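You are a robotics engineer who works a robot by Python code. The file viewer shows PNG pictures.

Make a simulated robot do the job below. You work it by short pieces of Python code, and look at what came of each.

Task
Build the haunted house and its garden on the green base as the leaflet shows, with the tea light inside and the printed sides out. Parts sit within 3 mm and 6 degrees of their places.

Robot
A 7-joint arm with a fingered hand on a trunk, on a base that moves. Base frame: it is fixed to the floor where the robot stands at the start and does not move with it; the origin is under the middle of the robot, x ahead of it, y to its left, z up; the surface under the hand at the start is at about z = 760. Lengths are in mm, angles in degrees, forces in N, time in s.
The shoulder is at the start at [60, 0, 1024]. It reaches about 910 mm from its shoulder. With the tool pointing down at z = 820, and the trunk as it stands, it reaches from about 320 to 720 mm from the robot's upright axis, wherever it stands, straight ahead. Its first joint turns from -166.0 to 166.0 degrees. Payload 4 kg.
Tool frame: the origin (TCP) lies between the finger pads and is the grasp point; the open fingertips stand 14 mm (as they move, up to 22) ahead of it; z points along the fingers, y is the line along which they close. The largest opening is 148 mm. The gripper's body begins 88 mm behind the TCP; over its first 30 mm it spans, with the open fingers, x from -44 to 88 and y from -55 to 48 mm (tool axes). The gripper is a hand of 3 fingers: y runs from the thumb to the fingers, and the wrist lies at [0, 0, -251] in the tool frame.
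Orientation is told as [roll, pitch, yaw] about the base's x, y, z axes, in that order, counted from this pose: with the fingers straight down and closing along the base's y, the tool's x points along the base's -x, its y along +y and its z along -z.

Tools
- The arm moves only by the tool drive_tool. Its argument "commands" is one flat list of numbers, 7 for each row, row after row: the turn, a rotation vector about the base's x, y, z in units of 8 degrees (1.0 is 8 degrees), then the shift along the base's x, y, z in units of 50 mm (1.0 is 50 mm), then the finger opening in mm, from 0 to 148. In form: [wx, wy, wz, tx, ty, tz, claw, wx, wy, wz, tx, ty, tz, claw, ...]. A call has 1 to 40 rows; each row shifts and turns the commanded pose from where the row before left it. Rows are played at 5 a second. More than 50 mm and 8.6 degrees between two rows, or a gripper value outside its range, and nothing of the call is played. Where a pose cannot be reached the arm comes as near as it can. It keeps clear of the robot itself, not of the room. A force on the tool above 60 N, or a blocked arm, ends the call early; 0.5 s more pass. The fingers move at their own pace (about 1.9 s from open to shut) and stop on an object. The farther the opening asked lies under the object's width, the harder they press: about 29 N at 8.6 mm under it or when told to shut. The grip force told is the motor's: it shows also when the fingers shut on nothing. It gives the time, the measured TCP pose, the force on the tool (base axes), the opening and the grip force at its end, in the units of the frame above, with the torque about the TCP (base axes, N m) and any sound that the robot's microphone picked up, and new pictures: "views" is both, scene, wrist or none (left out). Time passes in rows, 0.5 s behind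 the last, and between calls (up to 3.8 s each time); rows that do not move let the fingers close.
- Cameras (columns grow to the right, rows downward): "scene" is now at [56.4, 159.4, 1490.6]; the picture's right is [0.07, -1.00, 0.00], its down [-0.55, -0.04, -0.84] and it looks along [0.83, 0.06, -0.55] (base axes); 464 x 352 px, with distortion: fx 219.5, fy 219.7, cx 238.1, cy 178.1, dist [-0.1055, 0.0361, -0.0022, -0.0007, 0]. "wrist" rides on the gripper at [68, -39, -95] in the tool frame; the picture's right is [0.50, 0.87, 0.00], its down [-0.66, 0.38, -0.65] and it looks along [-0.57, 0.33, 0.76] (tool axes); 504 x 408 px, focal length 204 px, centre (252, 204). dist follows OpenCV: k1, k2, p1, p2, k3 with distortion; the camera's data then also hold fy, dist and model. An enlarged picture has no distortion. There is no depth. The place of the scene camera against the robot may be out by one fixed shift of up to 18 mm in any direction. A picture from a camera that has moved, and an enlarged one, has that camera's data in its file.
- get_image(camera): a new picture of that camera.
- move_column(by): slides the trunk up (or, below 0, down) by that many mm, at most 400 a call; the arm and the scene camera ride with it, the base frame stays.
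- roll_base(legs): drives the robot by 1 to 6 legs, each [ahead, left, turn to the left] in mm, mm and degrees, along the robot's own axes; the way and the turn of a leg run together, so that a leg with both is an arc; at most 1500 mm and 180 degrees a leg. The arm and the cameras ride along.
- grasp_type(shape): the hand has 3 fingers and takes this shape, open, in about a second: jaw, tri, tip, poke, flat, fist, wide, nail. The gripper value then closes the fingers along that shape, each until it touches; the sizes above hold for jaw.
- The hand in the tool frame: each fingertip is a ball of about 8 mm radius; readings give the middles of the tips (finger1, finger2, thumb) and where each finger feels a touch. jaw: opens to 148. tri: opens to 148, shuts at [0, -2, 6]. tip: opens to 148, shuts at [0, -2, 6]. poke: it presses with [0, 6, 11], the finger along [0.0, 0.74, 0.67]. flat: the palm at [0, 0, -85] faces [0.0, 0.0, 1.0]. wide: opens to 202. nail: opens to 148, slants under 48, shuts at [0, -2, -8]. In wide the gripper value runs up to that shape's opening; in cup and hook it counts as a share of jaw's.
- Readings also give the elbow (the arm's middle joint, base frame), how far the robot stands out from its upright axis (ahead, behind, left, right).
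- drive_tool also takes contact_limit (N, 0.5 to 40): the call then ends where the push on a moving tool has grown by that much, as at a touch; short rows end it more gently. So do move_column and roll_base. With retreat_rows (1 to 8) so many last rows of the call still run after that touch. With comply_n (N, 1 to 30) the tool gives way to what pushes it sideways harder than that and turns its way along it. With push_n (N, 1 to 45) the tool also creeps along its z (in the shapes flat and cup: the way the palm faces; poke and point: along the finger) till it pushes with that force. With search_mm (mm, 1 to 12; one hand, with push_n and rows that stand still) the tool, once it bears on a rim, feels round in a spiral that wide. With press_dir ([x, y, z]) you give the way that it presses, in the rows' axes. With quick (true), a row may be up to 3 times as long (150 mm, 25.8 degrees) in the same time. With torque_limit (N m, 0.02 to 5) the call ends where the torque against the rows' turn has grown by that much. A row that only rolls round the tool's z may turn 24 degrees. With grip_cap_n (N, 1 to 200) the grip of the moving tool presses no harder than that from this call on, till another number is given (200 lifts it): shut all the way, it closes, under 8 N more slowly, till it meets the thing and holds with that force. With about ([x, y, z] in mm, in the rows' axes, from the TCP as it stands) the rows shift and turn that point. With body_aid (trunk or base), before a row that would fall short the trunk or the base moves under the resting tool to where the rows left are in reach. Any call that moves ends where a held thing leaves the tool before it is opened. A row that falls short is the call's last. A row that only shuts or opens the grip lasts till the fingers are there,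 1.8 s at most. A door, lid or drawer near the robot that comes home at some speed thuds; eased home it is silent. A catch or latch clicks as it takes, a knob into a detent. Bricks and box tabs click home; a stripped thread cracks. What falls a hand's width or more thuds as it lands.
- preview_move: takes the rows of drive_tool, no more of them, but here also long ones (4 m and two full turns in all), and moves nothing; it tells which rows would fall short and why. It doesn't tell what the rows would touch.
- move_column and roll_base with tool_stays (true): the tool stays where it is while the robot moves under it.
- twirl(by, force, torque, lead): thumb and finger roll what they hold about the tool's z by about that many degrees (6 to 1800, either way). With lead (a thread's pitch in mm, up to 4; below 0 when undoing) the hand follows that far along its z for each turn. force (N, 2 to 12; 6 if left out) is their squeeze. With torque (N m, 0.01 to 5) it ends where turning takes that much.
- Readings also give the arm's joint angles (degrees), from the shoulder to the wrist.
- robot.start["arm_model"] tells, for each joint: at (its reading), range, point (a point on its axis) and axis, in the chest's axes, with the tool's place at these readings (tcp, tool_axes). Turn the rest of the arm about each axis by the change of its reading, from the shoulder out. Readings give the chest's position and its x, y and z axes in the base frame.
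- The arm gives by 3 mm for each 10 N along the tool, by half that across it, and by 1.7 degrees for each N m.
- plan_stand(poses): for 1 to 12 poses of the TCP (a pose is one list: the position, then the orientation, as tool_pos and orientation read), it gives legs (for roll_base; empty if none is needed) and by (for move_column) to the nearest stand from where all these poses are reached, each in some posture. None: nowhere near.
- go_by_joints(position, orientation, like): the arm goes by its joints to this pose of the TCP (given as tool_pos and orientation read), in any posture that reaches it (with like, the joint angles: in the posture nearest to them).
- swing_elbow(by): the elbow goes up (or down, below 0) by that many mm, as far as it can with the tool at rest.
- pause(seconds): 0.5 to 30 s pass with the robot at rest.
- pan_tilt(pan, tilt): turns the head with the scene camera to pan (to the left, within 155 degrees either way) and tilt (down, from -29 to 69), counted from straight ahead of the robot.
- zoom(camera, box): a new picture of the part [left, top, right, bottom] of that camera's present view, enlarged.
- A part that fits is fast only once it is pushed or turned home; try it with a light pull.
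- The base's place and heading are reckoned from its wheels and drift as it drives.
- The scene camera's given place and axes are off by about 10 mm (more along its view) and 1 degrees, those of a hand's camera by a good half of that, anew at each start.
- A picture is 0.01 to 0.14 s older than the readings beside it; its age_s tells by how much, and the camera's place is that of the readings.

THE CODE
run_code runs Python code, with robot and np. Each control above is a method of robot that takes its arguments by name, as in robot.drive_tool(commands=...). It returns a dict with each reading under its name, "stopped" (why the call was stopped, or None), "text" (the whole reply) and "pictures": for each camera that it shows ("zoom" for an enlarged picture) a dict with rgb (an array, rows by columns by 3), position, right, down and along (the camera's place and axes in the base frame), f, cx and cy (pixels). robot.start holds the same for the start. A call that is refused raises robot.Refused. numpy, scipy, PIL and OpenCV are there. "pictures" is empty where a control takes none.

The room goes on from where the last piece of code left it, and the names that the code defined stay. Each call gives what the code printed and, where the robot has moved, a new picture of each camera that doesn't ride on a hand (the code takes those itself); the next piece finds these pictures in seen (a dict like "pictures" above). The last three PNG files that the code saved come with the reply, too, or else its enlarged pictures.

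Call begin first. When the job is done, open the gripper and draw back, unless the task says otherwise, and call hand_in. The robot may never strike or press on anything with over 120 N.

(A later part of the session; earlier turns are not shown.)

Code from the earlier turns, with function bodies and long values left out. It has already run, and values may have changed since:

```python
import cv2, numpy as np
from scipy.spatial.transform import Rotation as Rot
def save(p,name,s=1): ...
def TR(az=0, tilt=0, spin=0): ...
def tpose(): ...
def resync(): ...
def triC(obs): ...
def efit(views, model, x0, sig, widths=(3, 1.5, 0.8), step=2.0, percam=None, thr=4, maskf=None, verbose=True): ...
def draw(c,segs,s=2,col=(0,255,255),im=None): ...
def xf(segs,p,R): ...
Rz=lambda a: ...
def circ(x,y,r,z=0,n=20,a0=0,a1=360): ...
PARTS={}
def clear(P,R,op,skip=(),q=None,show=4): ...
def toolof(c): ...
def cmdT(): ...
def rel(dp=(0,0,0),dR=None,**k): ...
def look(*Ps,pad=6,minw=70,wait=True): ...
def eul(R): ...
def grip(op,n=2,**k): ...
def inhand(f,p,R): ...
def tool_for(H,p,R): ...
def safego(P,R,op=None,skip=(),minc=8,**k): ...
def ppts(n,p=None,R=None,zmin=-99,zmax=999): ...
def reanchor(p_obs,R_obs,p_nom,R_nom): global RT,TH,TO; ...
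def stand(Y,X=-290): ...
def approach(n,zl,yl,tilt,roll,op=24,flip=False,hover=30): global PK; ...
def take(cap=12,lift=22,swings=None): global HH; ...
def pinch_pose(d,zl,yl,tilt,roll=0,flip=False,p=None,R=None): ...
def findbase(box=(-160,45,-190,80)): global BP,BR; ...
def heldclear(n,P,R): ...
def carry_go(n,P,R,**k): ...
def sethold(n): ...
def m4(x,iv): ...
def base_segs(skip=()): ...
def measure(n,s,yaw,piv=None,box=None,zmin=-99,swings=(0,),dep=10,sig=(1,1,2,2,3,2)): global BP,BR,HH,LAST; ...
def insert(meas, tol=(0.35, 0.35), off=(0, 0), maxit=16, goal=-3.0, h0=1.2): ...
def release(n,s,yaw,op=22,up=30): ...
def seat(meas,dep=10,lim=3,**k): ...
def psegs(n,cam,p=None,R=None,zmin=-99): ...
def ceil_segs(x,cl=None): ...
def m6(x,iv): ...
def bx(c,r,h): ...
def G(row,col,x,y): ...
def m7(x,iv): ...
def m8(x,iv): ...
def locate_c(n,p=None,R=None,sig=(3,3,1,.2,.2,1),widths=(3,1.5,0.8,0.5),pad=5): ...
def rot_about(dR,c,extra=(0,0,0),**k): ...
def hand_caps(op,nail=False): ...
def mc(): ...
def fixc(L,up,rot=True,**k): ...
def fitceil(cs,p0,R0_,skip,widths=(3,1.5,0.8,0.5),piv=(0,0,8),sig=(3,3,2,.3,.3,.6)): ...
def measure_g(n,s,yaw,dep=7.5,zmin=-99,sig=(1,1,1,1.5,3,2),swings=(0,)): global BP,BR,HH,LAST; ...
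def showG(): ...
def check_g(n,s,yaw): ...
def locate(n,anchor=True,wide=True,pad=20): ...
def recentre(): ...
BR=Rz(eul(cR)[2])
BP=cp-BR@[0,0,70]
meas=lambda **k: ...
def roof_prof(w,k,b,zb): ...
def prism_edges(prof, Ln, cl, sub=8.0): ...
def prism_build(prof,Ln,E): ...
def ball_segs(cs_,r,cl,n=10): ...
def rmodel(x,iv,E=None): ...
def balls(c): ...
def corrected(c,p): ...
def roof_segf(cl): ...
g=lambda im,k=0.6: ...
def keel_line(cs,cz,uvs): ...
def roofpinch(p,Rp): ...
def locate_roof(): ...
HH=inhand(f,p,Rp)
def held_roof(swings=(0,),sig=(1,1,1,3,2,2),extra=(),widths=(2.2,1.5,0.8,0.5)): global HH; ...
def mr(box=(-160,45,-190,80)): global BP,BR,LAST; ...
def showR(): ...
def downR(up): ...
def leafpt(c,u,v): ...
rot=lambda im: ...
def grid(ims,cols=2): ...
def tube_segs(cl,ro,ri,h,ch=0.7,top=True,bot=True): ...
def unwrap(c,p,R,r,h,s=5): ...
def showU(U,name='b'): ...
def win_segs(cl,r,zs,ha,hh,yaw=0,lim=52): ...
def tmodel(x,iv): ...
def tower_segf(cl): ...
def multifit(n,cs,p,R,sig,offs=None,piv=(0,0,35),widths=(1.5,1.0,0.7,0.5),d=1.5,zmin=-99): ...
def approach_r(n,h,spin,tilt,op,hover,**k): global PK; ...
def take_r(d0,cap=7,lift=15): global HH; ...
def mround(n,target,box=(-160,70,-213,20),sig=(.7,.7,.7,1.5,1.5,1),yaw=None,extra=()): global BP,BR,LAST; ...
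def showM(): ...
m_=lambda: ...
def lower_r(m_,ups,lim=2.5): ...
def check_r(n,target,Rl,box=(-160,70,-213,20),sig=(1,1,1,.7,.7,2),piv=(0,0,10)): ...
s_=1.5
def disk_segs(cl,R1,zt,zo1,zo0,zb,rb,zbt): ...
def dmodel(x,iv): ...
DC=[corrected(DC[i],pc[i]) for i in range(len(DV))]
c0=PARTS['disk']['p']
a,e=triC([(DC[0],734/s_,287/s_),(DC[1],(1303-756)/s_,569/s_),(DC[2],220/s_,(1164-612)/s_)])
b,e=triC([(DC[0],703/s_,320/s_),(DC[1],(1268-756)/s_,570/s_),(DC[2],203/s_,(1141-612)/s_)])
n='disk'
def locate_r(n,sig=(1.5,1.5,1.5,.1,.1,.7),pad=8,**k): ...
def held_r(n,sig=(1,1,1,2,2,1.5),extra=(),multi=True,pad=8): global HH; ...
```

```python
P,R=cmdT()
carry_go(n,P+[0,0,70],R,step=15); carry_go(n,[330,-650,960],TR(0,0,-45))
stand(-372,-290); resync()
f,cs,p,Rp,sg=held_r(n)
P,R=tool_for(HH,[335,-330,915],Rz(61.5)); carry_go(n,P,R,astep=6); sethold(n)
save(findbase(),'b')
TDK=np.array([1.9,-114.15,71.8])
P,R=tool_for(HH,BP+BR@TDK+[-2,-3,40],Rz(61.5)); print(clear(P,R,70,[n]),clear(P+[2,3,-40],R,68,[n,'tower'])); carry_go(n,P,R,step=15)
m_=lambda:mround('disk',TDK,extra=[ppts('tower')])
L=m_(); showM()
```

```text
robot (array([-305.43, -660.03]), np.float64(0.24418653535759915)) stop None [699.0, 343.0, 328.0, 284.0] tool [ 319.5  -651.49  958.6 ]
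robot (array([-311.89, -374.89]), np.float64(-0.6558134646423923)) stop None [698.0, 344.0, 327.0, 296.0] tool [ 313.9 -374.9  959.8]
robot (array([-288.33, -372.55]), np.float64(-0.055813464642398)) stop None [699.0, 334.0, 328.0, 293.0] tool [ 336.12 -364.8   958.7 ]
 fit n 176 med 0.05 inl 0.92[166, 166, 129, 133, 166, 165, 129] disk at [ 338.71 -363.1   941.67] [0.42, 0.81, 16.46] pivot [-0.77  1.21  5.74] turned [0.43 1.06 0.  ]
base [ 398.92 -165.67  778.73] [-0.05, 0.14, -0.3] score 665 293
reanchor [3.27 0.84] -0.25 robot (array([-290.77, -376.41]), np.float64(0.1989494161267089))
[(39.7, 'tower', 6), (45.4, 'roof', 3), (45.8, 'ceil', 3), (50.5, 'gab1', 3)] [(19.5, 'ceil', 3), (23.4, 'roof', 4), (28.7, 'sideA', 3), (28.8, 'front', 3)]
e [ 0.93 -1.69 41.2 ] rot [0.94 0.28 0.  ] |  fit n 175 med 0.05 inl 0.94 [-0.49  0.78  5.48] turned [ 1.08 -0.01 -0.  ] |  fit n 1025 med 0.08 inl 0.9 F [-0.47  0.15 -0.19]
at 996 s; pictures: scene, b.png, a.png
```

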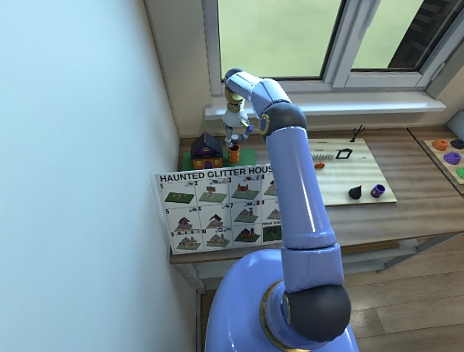

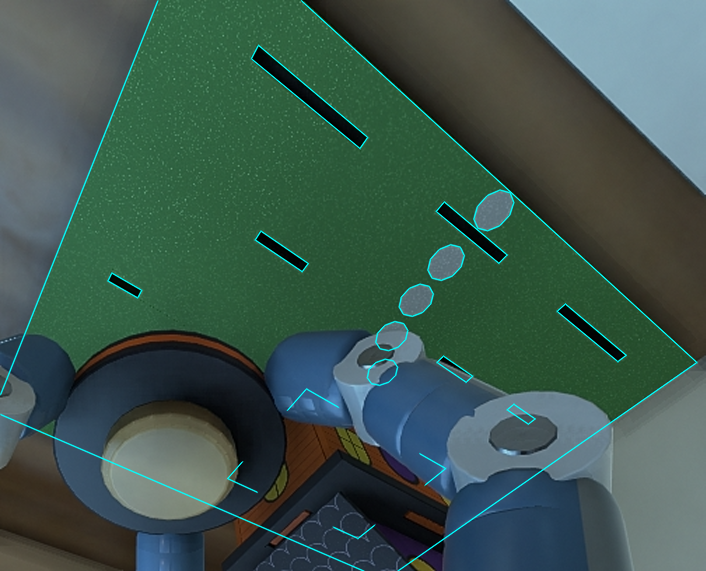

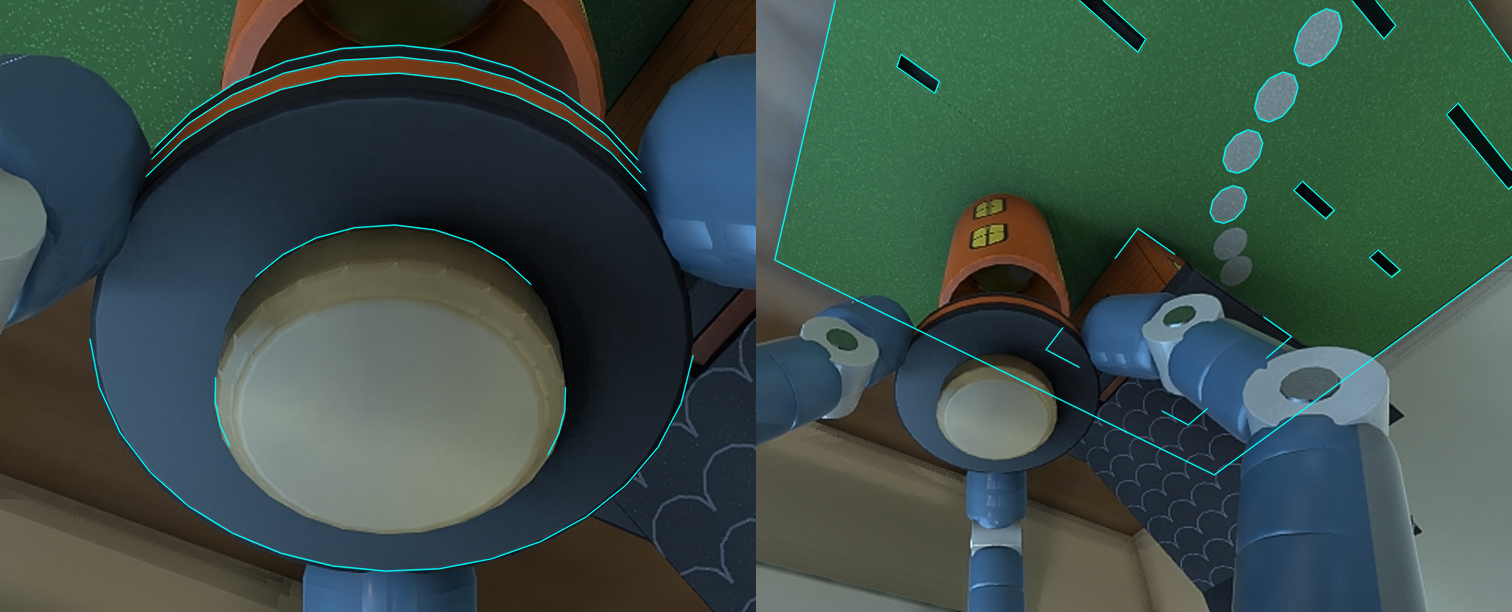

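```python
m_=lambda:mround('disk',TDK,sig=(.3,.3,.3,.5,.5,.01))
fixc(L,16,rot=False,step=6,contact_limit=2.5); L=m_(); fixc(L,9,rot=False,contact_limit=2.5); L=m_()
if np.abs(L['e'][:2]).max()>0.6: fixc(L,8.5,rot=False,contact_limit=2.5); L=m_()
L=lower_r(m_,(5,2,-1.2))
```

```text
e [-0.53 -0.01 16.08] rot [ 0.55 -0.15  0.  ] |  fit n 172 med 0.04 inl 0.92 [-0.54  1.21  5.76] turned [-0.79 -0.12 -0.  ] |  fit n 840 med 0.06 inl 0.95 F [ 0.01 -0.4  -0.8 ]
e [-0.26  1.07  9.06] rot [ 0.48 -0.16  0.  ] |  fit n 175 med 0.05 inl 0.93 [-0.56  1.25  5.78] turned [-0.06 -0.   -0.  ] |  fit n 748 med 0.06 inl 0.96 F [-0.7   0.23 -0.02]
e [-0.08  0.1   8.22] rot [ 0.65 -0.09  0.  ] |  fit n 174 med 0.04 inl 0.94 [-0.51  1.29  5.73] turned [ 0.15  0.07 -0.  ] |  fit n 761 med 0.07 inl 0.95 F [ 0.13  0.34 -0.18]
e [-0.43 -0.28  5.23] rot [ 1.1  -0.02  0.  ] |  fit n 175 med 0.04 inl 0.95 [-0.31  1.31  5.52] turned [ 0.45  0.06 -0.  ] |  fit n 752 med 0.06 inl 0.96 F [ 0.09 -0.4  -0.23]
e [-0.12  0.57  2.18] rot [1.29 0.05 0.  ] |  fit n 176 med 0.04 inl 0.95 [-0.26  1.29  5.41] turned [ 0.19  0.06 -0.  ] |  fit n 715 med 0.06 inl 0.95 F [ 0.46  0.39 -0.23]
e [-1.07  0.21 -0.99] rot [ 1.21 -0.1   0.  ] |  fit n 176 med 0.04 inl 0.98 [-0.19  1.27  5.44] turned [-0.08 -0.14 -0.  ] |  fit n 766 med 0.06 inl 0.94 F [-0.03  0.19  0.03]
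at 1006 s; pictures: scene, a.png
```

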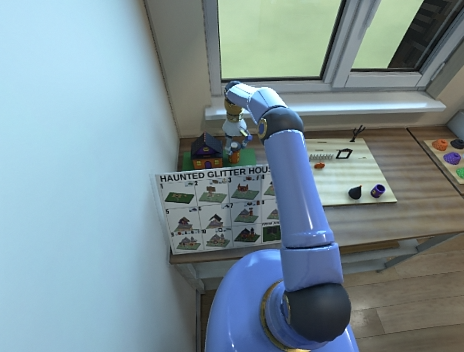

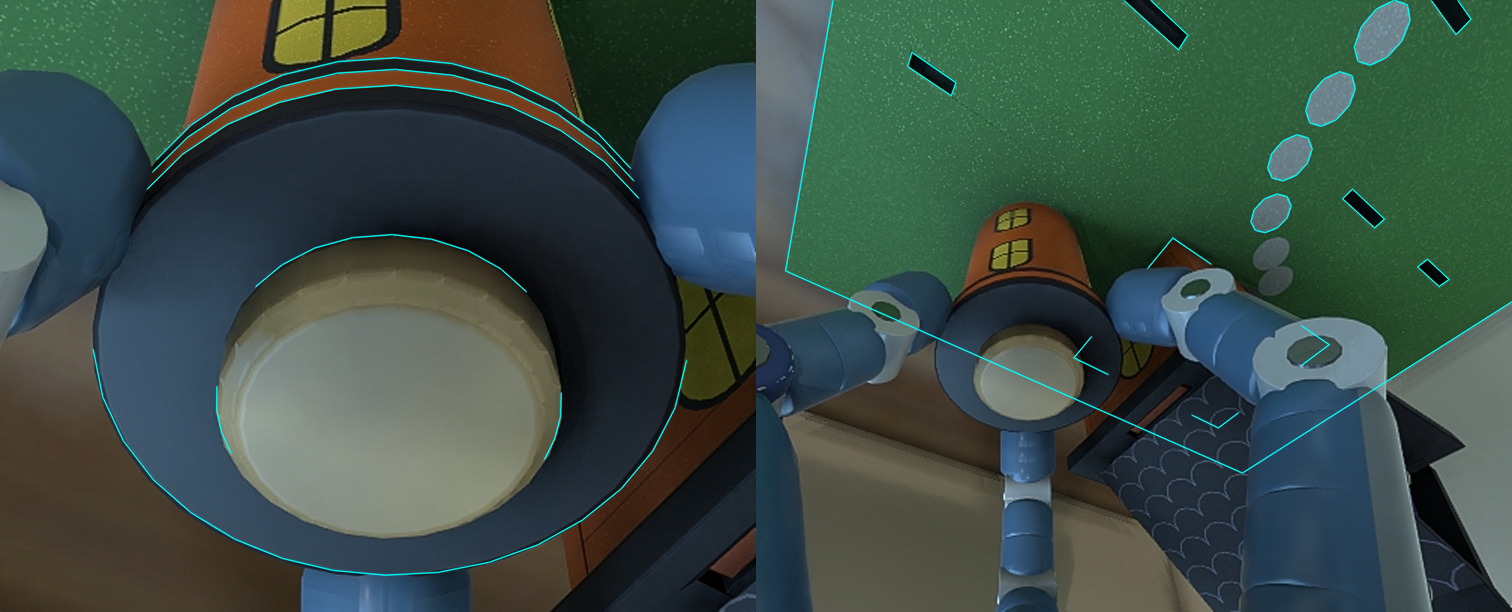

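```python
r=rel([0.6,0,-2],step=0.5,contact_limit=2); L=m_(); showM()
```

```text
t 1007.2 T-pos [ 394.92 -283.01  866.2 ] F [0.41 0.28 0.4 ] Tq [0.01, 0.02, 0.02] open 53.8 grip 7.1 stop None {'touch': [[25.4, 16.3, 6.0], [-24.3, 15.6, 5.8], [0.3, -27.8, 5.7]]}
e [-0.47  0.22 -1.94] rot [0.87 0.   0.  ] |  fit n 177 med 0.04 inl 0.94 [-0.18  1.56  5.34] turned [-0.32  0.06 -0.  ] |  fit n 740 med 0.06 inl 0.95 F [0.23 0.24 0.56]
at 1008 s; pictures: scene, a.png
```

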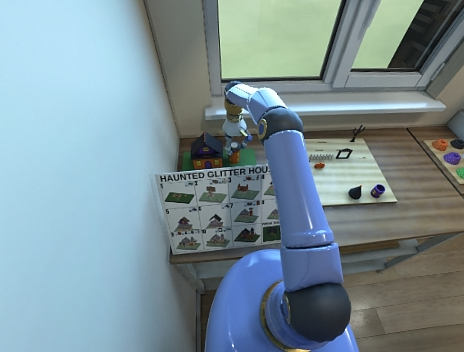

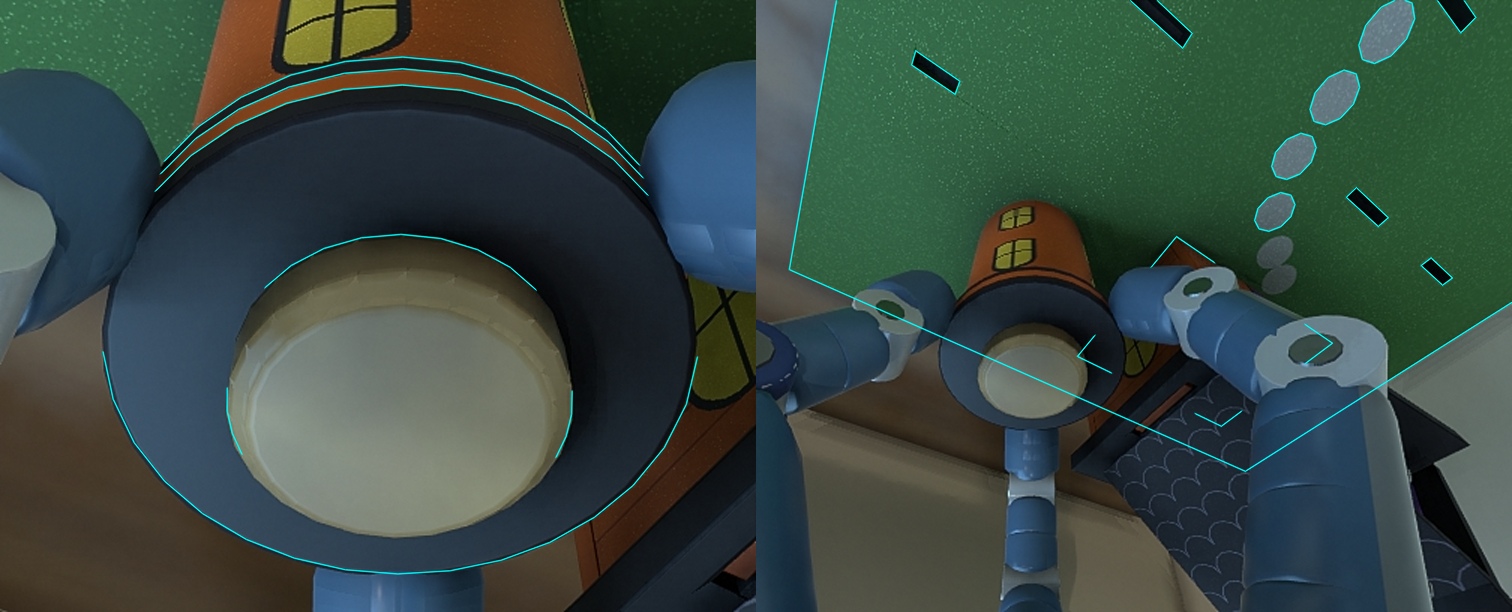

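```python
r=rel([0,0,-0.6],step=0.6,contact_limit=2); L=m_()
grip(68,3); rel([0,-1,28],step=5,contact_limit=3)
pl,Rl=check_r('disk',np.array([1.7,-114.1,70.0]),np.eye(3),sig=(1,1,1,.7,.7,.01))
```

```text
t 1008.2 T-pos [ 395.11 -282.76  865.8 ] F [-0.   -0.32  2.9 ] Tq [-0.05, 0.05, -0.01] open 53.8 grip 6.8 stop None {'touch': [[24.7, 15.6, 5.7], [-23.6, 15.6, 5.4], [0.4, -27.3, 6.4]]}
e [-0.38  0.43 -2.11] rot [0.72 0.14 0.  ] |  fit n 176 med 0.05 inl 0.94 [-0.25  1.69  5.11] turned [-0.15  0.14 -0.  ] |  fit n 708 med 0.06 inl 0.97 F [0.33 0.17 2.35]
t 1010.3 T-pos [ 395.81 -282.58  865.8 ] F [ 0.6  -0.41 -0.1 ] Tq [-0.01, 0.01, -0.02] open 67.6 grip 0.0 stop None {}
t 1011.9 T-pos [ 395.22 -284.6   893.8 ] F [ 0.86  0.34 -0.6 ] Tq [-0.04, -0.02, 0.03] open 67.6 grip 0.0 stop None {}
 fit n 876 med 0.06 inl 0.95 d [0.01, -0.0, -0.04, -0.0, 0.01, -0.01] sd [0.02, 0.03, 0.07, 0.02, 0.04, 0.01]
placed disk [   1.66 -113.56   69.25] err [-0.04  0.54 -0.75] [0.59, 0.63, 0.0]  fit n 180 med 0.05 inl 0.91[172, 171, 169, 169, 171, 170, 168]
at 1012 s; pictures: scene, a.png
```

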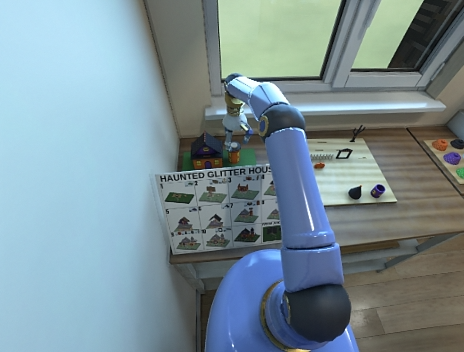

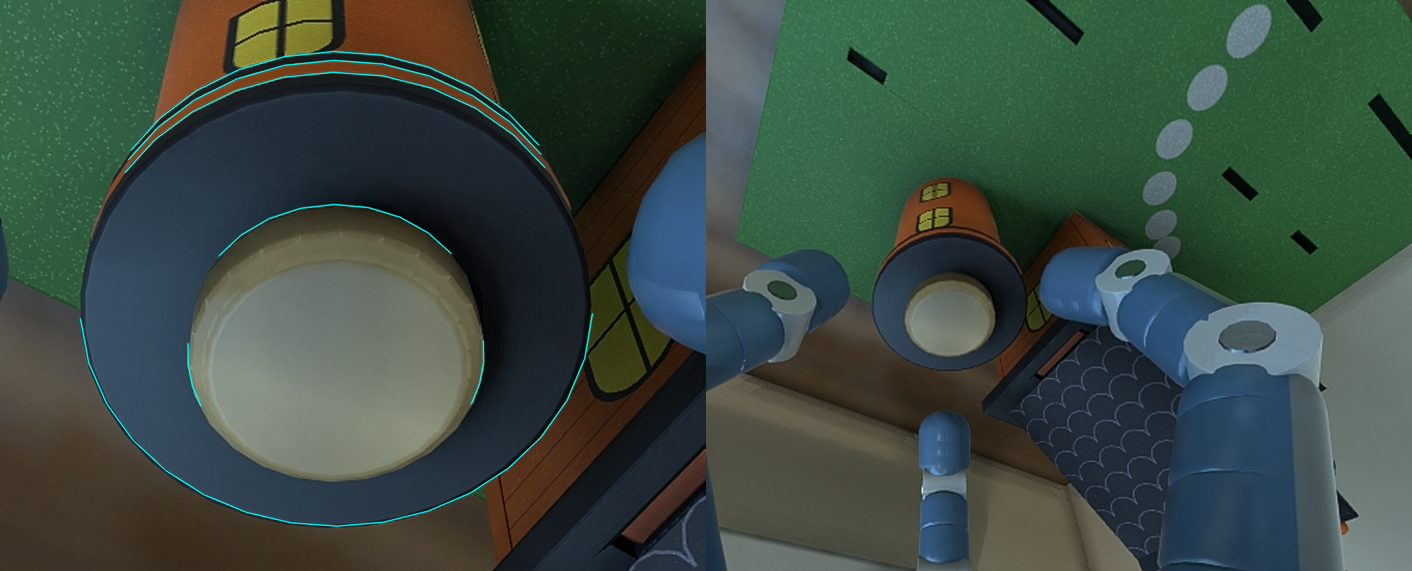

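```python
safego([385,-300,930],TR(0,3,-10),step=15); safego([370,-300,925],TR(0,3,-90),step=15,op=80)
pl,Rl=check_r('disk',np.array([1.7,-114.1,70.0]),np.eye(3),sig=(1,1,1,.1,.1,.01))
safego([330,-400,975],TR(0,5,-90),step=25,op=90)
stand(-820,-330); resync()
safego([300,-770,900],TR(0,0,-90),step=25)
f,cs,p,Rp,sg=locate('gate'); d=PARTS['gate']; reanchor(p,d['R'],d['p'],d['R'])
PV_=[]
for P_,R_ in (([180,-810,880],TR(0,0,-90)),([170,-860,855],TR(0,0,-60)),([175,-880,850],TR(0,0,10)),([160,-850,860],TR(0,0,-160))):
    try: safego(P_,R_,step=20)
    except RuntimeError: continue
    f,cs=look(ppts('purple'),ppts('cone'),pad=8); PV_.append((f,cs[0],cs[1]))
save(grid([t[1].im for t in PV_]+[t[2].im for t in PV_[:2]],3),'b',1.2)
```

```text
fit n 733 med 0.06 inl 0.91 d [-0.03, 0.03, 0.0, -0.02, -0.01, 0.01] sd [0.03, 0.06, 0.07, 0.06, 0.03, 0.02]
placed disk [   1.99 -114.96   67.95] err [ 0.29 -0.86 -2.05] [0.05, 0.04, -0.0]  fit n 165 med 0.08 inl 0.95[157, 157, 157, 157, 148, 150, 156]
robot (array([-309.59, -381.41]), np.float64(0.49894941612670607)) stop None [664.0, 343.0, 328.0, 293.0] tool [ 308.02 -401.74  976.3 ]
robot (array([-322.24, -817.29]), np.float64(-1.001050583873294)) stop None [666.0, 343.0, 327.0, 291.0] tool [ 302.44 -848.48  976.1 ]
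robot (array([-324.77, -817.28]), np.float64(-0.001050583873293931)) stop None [667.0, 338.0, 328.0, 293.0] tool [ 293.6  -841.25  975.6 ]
robot (array([-331.42, -819.77]), np.float64(0.2989494161267032)) stop None [667.0, 334.0, 328.0, 294.0] tool [ 290.53 -842.52  975.8 ]
gate seen at [ 373.05 -791.12  775.95] [0.12, 0.03, -2.08] off [-2.4  -4.54  0.85]  fit n 299 med 0.05 inl 0.99 d score 310
reanchor [-2.4  -4.54] -0.0 robot (array([-329.06, -815.32]), np.float64(0.2989494161267032))
at 1039 s; pictures: scene, a.png, b.png
```

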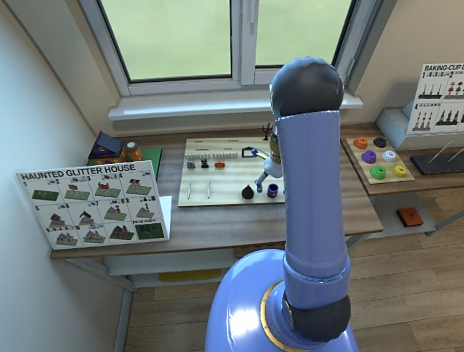

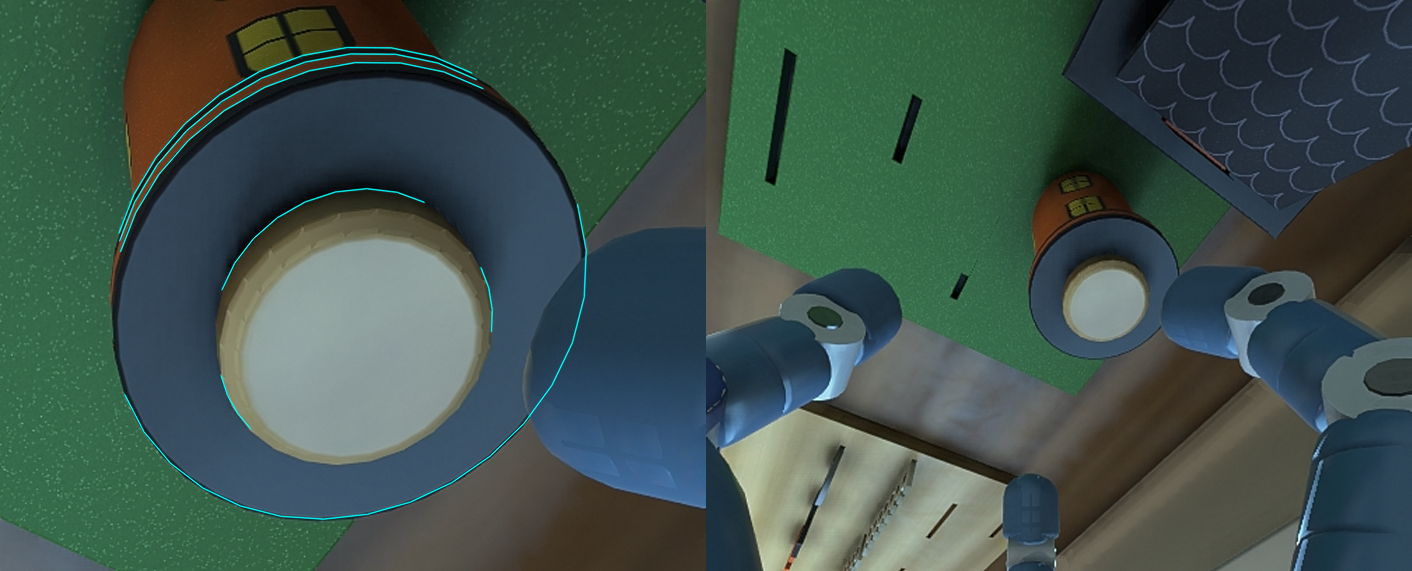

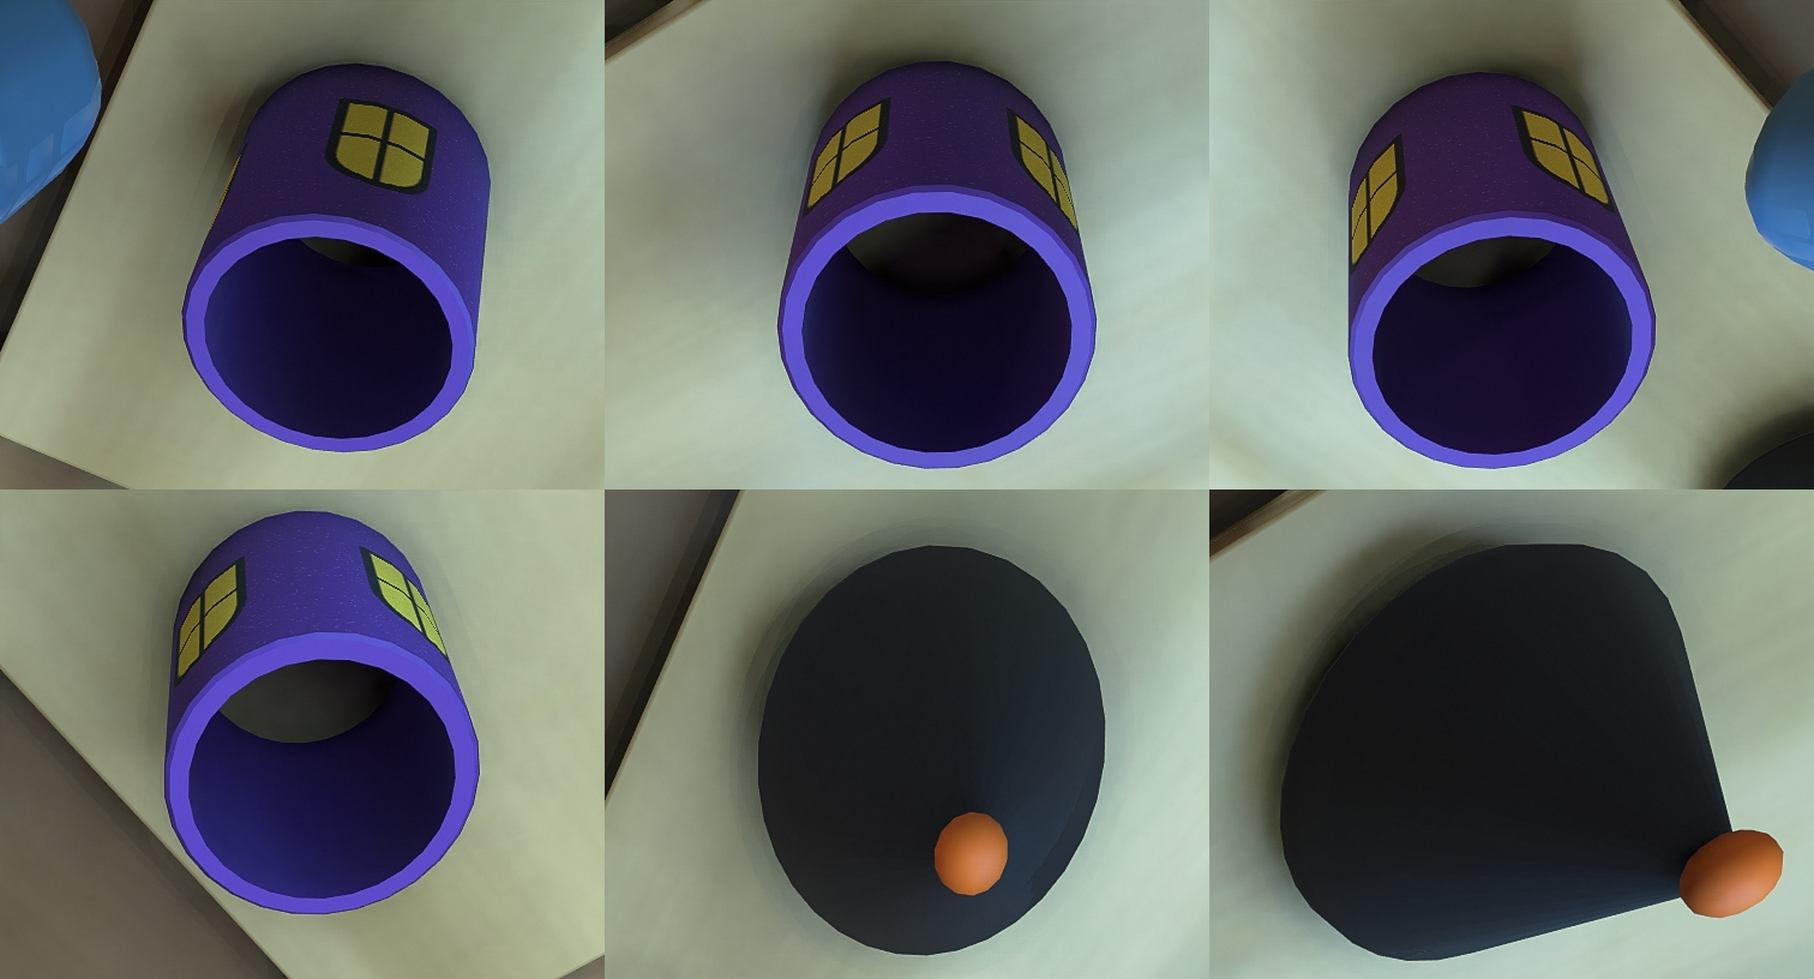

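```python
s_=1.2
X,e=triC([(PV_[0][1],329/s_,337/s_),(PV_[1][1],(936-605)/s_,330/s_),(PV_[2][1],(1502-1210)/s_,344/s_),(PV_[3][1],322/s_,(775-490)/s_)]); print(X,e)
PD=[20.05,16.97,45,0.7]
PARTS['purple'].update(p=np.array([X[0],X[1],775.5]),R=np.eye(3),segf=lambda cl:tube_segs(cl,*PD[:4]))
PD[2]=X[2]-775.5
PC_=[]
for t in PV_:
    d=PARTS['purple']; p,Rp,sg,txt=multifit('purple',[t[1]],d['p'],d['R'],(1.5,1.5,1.5,.1,.1,.01),piv=(0,0,25)); print(p,eul(Rp),txt)
    PC_.append(corrected(t[1],np.r_[d['p']-p,0,0,0]))
pm=lambda x,iv:xf(tube_segs(PC_[iv].o-x[:3],*x[3:7]),x[:3],np.eye(3))
x0,sd,pc=efit([[c] for c in PC_],pm,np.r_[d['p'],PD],[3,3,.3,.1,1,3,.3],widths=(1.2,0.7,0.5),percam=[.8,.8,.8,.1,.1,.2],step=1.5,thr=3); print(x0,sd)
PC_=[corrected(PC_[i],pc[i]) for i in range(4)]
save(grid([draw(PC_[i],pm(x0,i),1.0) for i in range(4)]),'a')
showU(np.vstack([unwrap(c,x0[:3],np.eye(3),x0[3],50,4) for c in PC_]))
```

```text
[ 168.16 -858.74  819.19] [1.29, 0.49, 0.81, 0.58]
[ 169.11 -858.9   778.23] [0.13, 0.1, 0.0]  fit n 189 med 0.09 inl 0.82[105, 107, 68, 103, 149, 148, 105]
[ 167.31 -858.34  779.12] [0.06, 0.22, 0.0]  fit n 197 med 0.08 inl 0.84[173, 173, 110, 108, 171, 173, 104]
[ 167.56 -858.56  777.38] [-0.18, 0.15, -0.0]  fit n 196 med 0.07 inl 0.84[163, 162, 161, 163, 111, 163, 110]
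[ 168.12 -858.32  778.34] [0.12, -0.06, -0.0]  fit n 187 med 0.09 inl 0.84[161, 66, 162, 115, 162, 162, 114]
fit n 792 med 0.05 inl 0.98
[ 168.08 -858.52  775.3    19.92   16.78   44.65    0.11] [0.43 0.43 0.28 0.05 0.05 0.17 0.03]
at 1039 s; pictures: a.png, b.png
```

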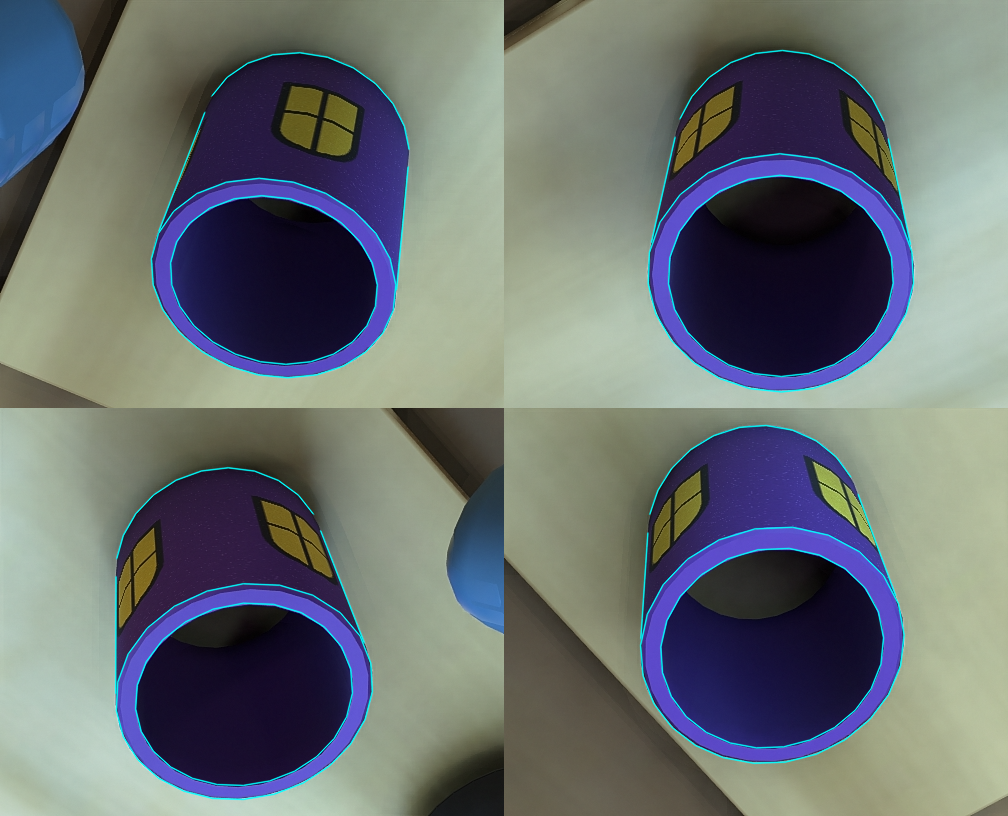

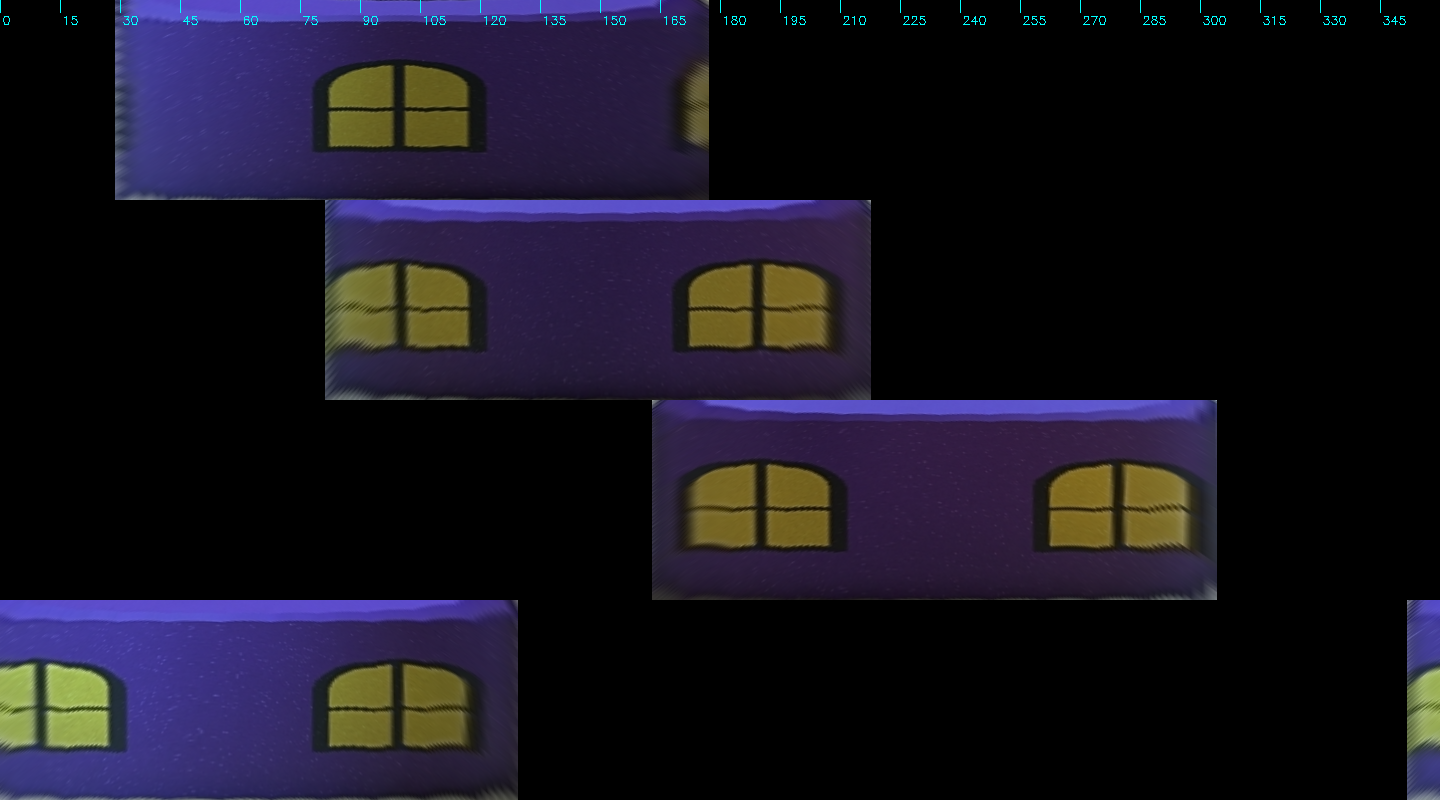

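```python
def purple_segs(cl,ro,ri,h,ch,zw,ha,cl0=None):
    a=np.degrees(np.arctan2(cl[1],cl[0])); s=list(tube_segs(cl,ro,ri,h,top=False))+circ(0,0,ri,h,24)+circ(0,0,ro,h-ch,12,a-95,a+95)
    s+=win_segs(cl if cl0 is None else cl0,ro,[zw],ha,14,0,lim=55); return np.array(s)
def pm(x,iv):
    R=Rz(x[9]); return xf(purple_segs((PC_[iv].o-x[:3])@R,*x[3:9],cl0=(PC_[iv].o-[168,-858.5,775.4])@Rz(-35)),x[:3],R)
x0=np.array([168.1,-858.5,775.3,19.95,16.9,45.7,1.0,13.1,17.5,-35])
x0,sd,pc=efit([[c] for c in PC_],pm,x0,[3,3,.3,.1,.3,1,.3,1,1,1],widths=(0.9,0.6,0.4),percam=[.8,.8,.8,.1,.1,.2],step=1.5,thr=3); print(x0,sd)
PC2=[corrected(PC_[i],pc[i]) for i in range(4)]
save(grid([draw(PC2[i],pm(x0,i),1.2) for i in range(4)]),'a')
PD=list(x0[3:9]); PARTS['purple'].update(p=x0[:3].copy(),R=Rz(x0[9]),segf=lambda cl:purple_segs(cl,*PD),rev=[(-1,0),(20,0),(20,46),(-1,46)],fk=dict(piv=(0,0,25),widths=(1.3,0.8,0.5,0.4),d=1.2))
save(grid([t[2].im for t in PV_]),'b',1.2)
```

```text
fit n 720 med 0.03 inl 0.98
[ 168.13 -858.51  775.24   19.9    16.77   45.17    0.4    13.29   17.38  -35.41] [0.42 0.42 0.28 0.05 0.04 0.17 0.11 0.23 0.15 0.18]
at 1039 s; pictures: a.png, b.png
```

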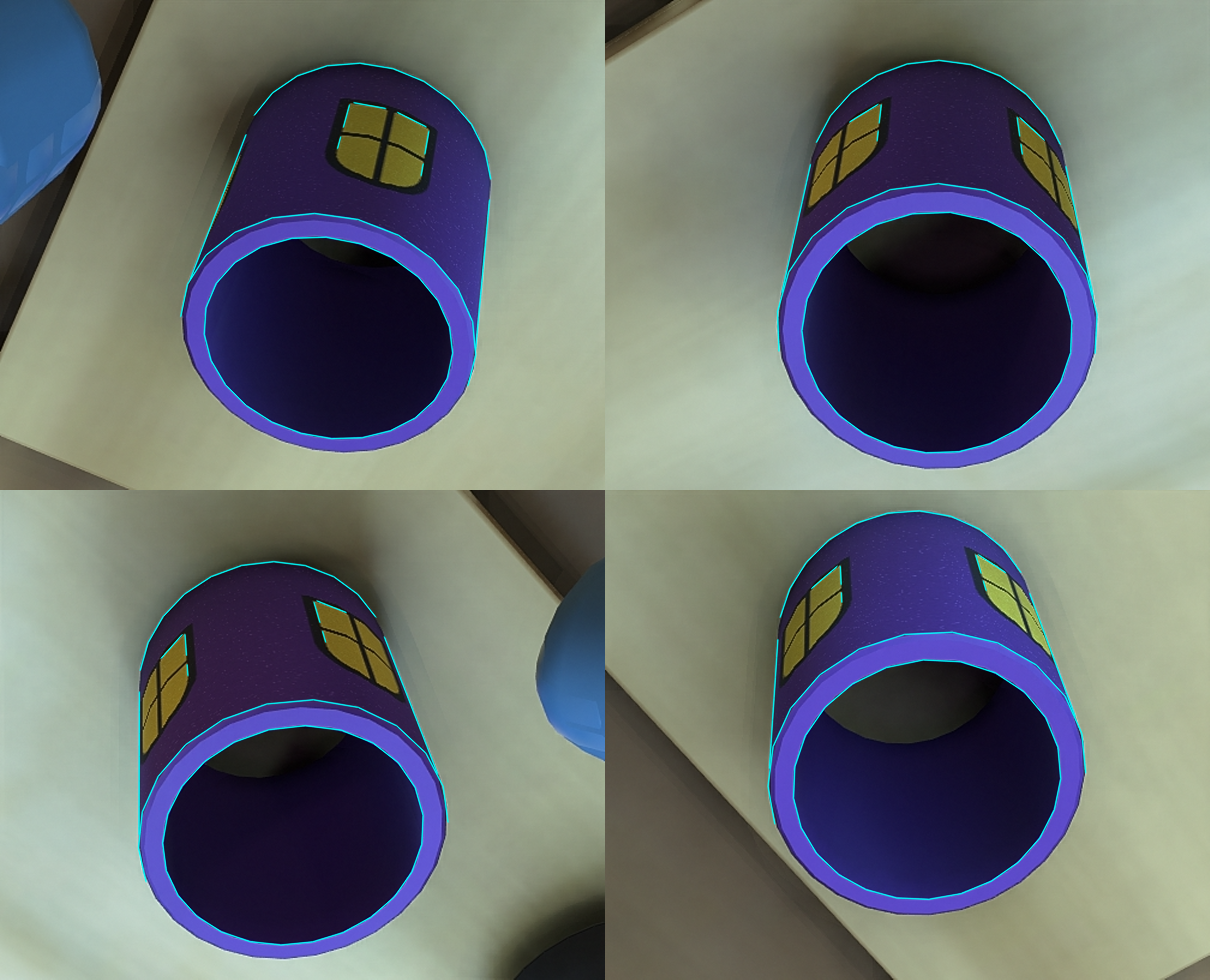

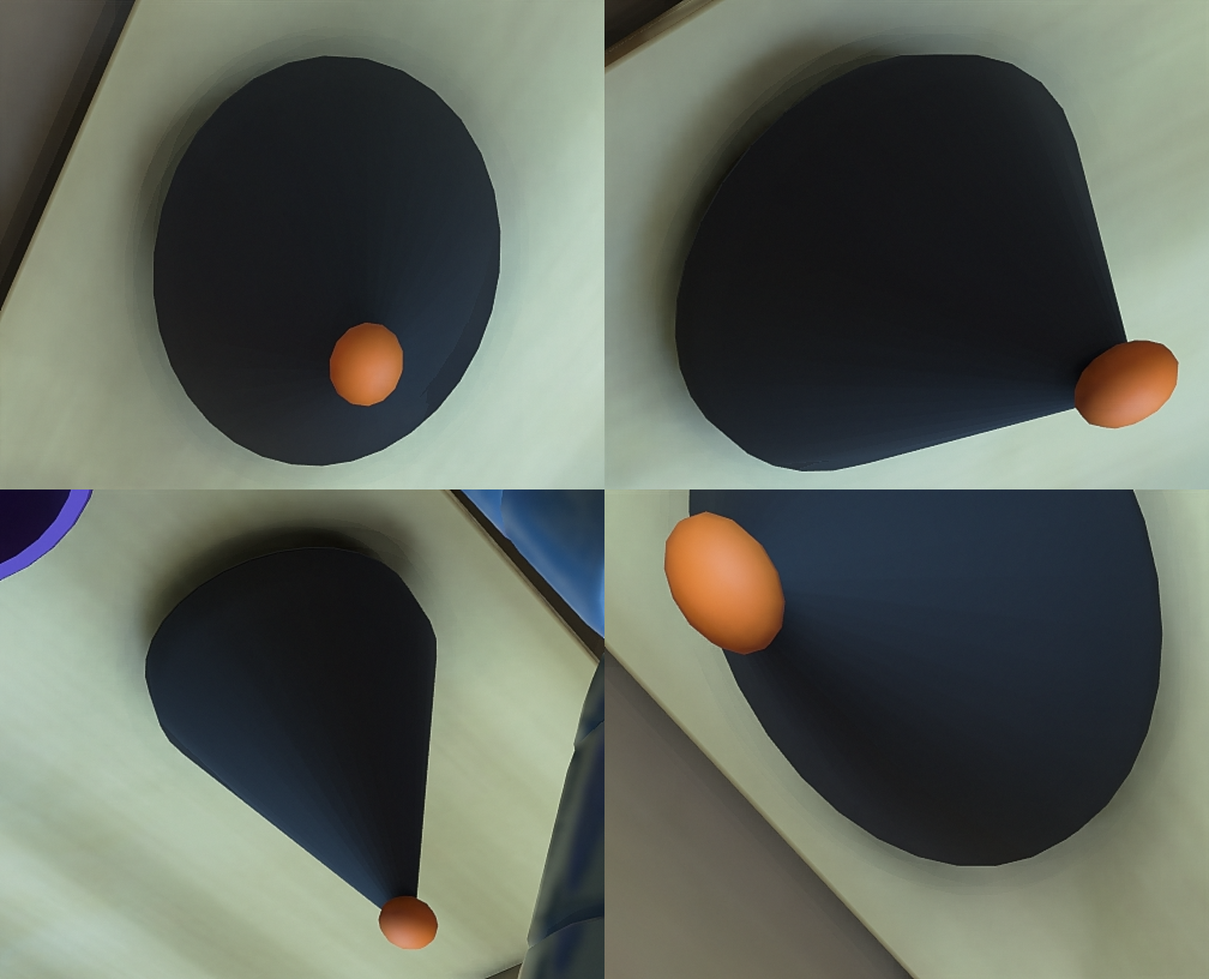

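```python
n='purple'; PARTS['cone']['p']=np.array([171,-760.,775.4])
safego([168,-858,870],TR(0,0,-100),step=20,op=52)
approach_r('purple',34,-35.4,0,52,30)
take_r(40)
```

```text
purple [ 167.45 -859.26  777.31] [-0.06, 0.05, -35.58]  fit n 180 med 0.03 inl 0.99[175, 175, 175, 175, 175, 175, 175]
 servo [  1.54  -0.35 -26.23] [-0.18, -0.02, 0.12]
t 1045.5 T-pos [ 165.09 -860.07  817.1 ] F [-0.76  0.26  0.6 ] Tq [-0.01, 0.01, 0.05] open 52.5 grip 0.1 stop None {}
purple [ 167.85 -857.65  777.74] [-0.08, -0.01, -35.41]  fit n 180 med 0.03 inl 0.99[178, 178, 85, 178, 176, 178, 178]
 left [ 0.43  0.47 -0.29]
t 1047.1 T-pos [ 165.02 -859.94  817.5 ] F [ 0.   0.  -0.6] Tq [-0.03, 0.0, -0.02] open 42.7 grip 0.1 stop None {}
t 1048.7 T-pos [ 165.02 -859.94  817.5 ] F [-0.41  0.35  0.2 ] Tq [0.01, -0.0, -0.01] open 33.5 grip 7.5 stop None {'touch': [[17.5, 10.5, 6.0], [-15.4, 9.9, 6.3], [-0.3, -20.0, 7.1]]}
[[22.6, 13.1, 6.2], [-21.8, 12.4, 5.7], [0.0, -24.0, 5.7]]
t 1050.3 T-pos [ 166.61 -858.68  832.2 ] F [ 0.22  0.35 -0.2 ] Tq [0.0, 0.04, -0.02] open 33.5 grip 6.7 stop None {'touch': [[17.3, 9.9, 5.9], [-16.0, 9.2, 5.8], [-0.5, -18.9, 6.0]]}
[[22.6, 13.1, 6.2], [-21.8, 12.4, 5.7], [0.0, -24.0, 5.7]]
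 fit n 139 med 0.03 inl 0.99[111, 80, 138, 114, 75, 115, 114] purple at [ 165.96 -857.98  791.37] [-0.07, -0.11, -35.48] pivot [1.66 0.29 5.83] turned [-0.08 -0.03  0.11]
at 1051 s; pictures: scene, a.png
```

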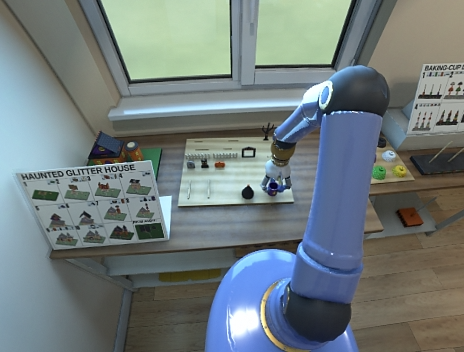

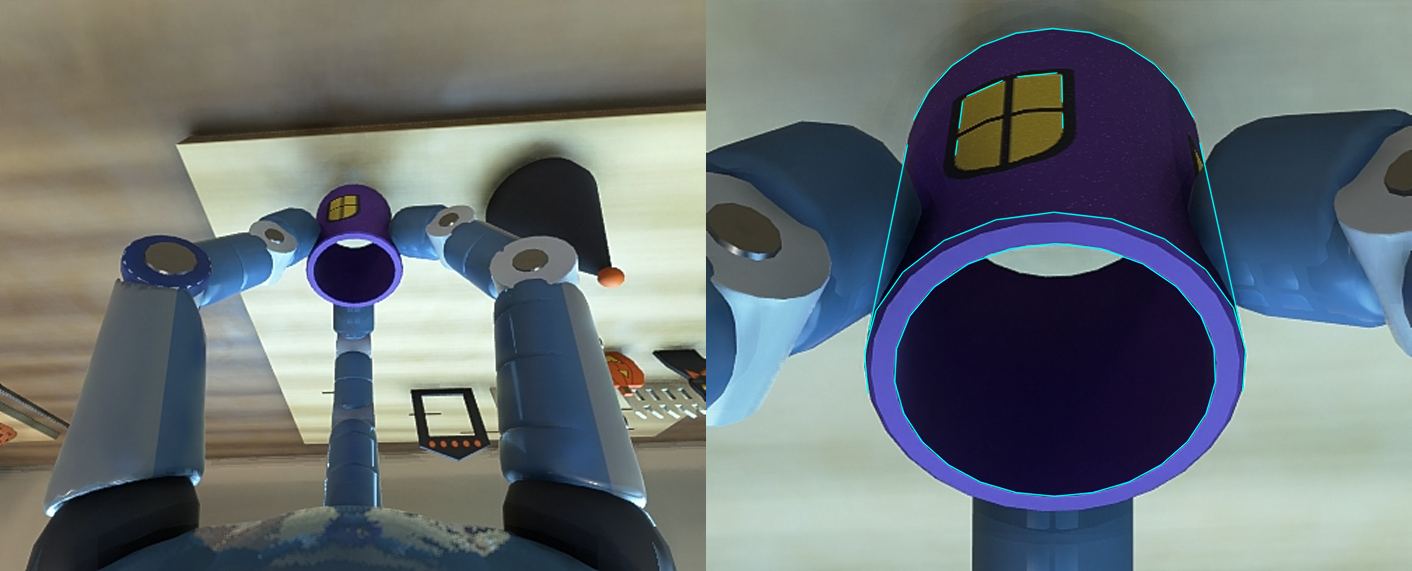

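```python
P,R=cmdT()
carry_go(n,P+[0,0,80],R,step=15); carry_go(n,[290,-820,985],R)
stand(-372,-290); resync()
f,cs,p,Rp,sg=held_r(n)
P,R=tool_for(HH,[335,-330,935],Rz(0)); carry_go(n,P,R,astep=6); sethold(n)
save(findbase(),'b')
TP=np.array([1.5,-114.2,86])
P,R=tool_for(HH,BP+BR@TP+[-2,-3,40],Rz(0)); print(clear(P,R,52,[n]),clear(P+[2,3,-40],R,52,[n])); carry_go(n,P,R,step=15)
m_=lambda:mround('purple',TP,sig=(.5,.5,.5,1,1,1),yaw=0,extra=[ppts('disk')])
L=m_(); save(np.hstack([draw(L['cs'][0],L['sg'],1.5),draw(L['cs'][2],[],1.5)]),'a')
```

```text
robot (array([-308.76, -814.95]), np.float64(-0.20105058387329677)) stop None [683.0, 346.0, 328.0, 294.0] tool [ 309.2  -823.99  982.7 ]
robot (array([-310.55, -388.3 ]), np.float64(-0.20105058387329677)) stop None [681.0, 346.0, 327.0, 304.0] tool [ 304.69 -396.32  984.6 ]
robot (array([-292.  , -370.43]), np.float64(-0.4010505838732854)) stop None [682.0, 335.0, 328.0, 292.0] tool [ 325.41 -376.11  983.  ]
 fit n 140 med 0.03 inl 0.99[135, 112, 136, 136, 136, 114, 136] purple at [ 324.79 -375.59  943.26] [-0.12, -0.01, -35.63] pivot [1.63 0.34 5.85] turned [-0.01  0.04 -0.06]
base [ 400.15 -167.93  779.56] [-0.05, 0.13, -0.31] score 814 363
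reanchor [ 4.5  -1.43] -0.26 robot (array([-295.7 , -372.19]), np.float64(-0.1419369953178915))
[(59.6, 'disk', 6), (74.1, 'roof', 6), (74.1, 'tower', 6), (77.2, 'gab2', 6)] [(22.4, 'disk', 3), (34.6, 'tower', 3), (43.7, 'roof', 6), (43.8, 'ceil', 6)]
e [ 1.74  0.37 41.27] rot [-0.79  0.44  0.37] |  fit n 142 med 0.03 inl 1.00 [ 1.51 -0.17  5.42] turned [ 0.49 -0.45  0.09] |  fit n 1228 med 0.19 inl 0.5 F [ 0.25 -0.22  0.05]
at 1064 s; pictures: scene, b.png, a.png
```

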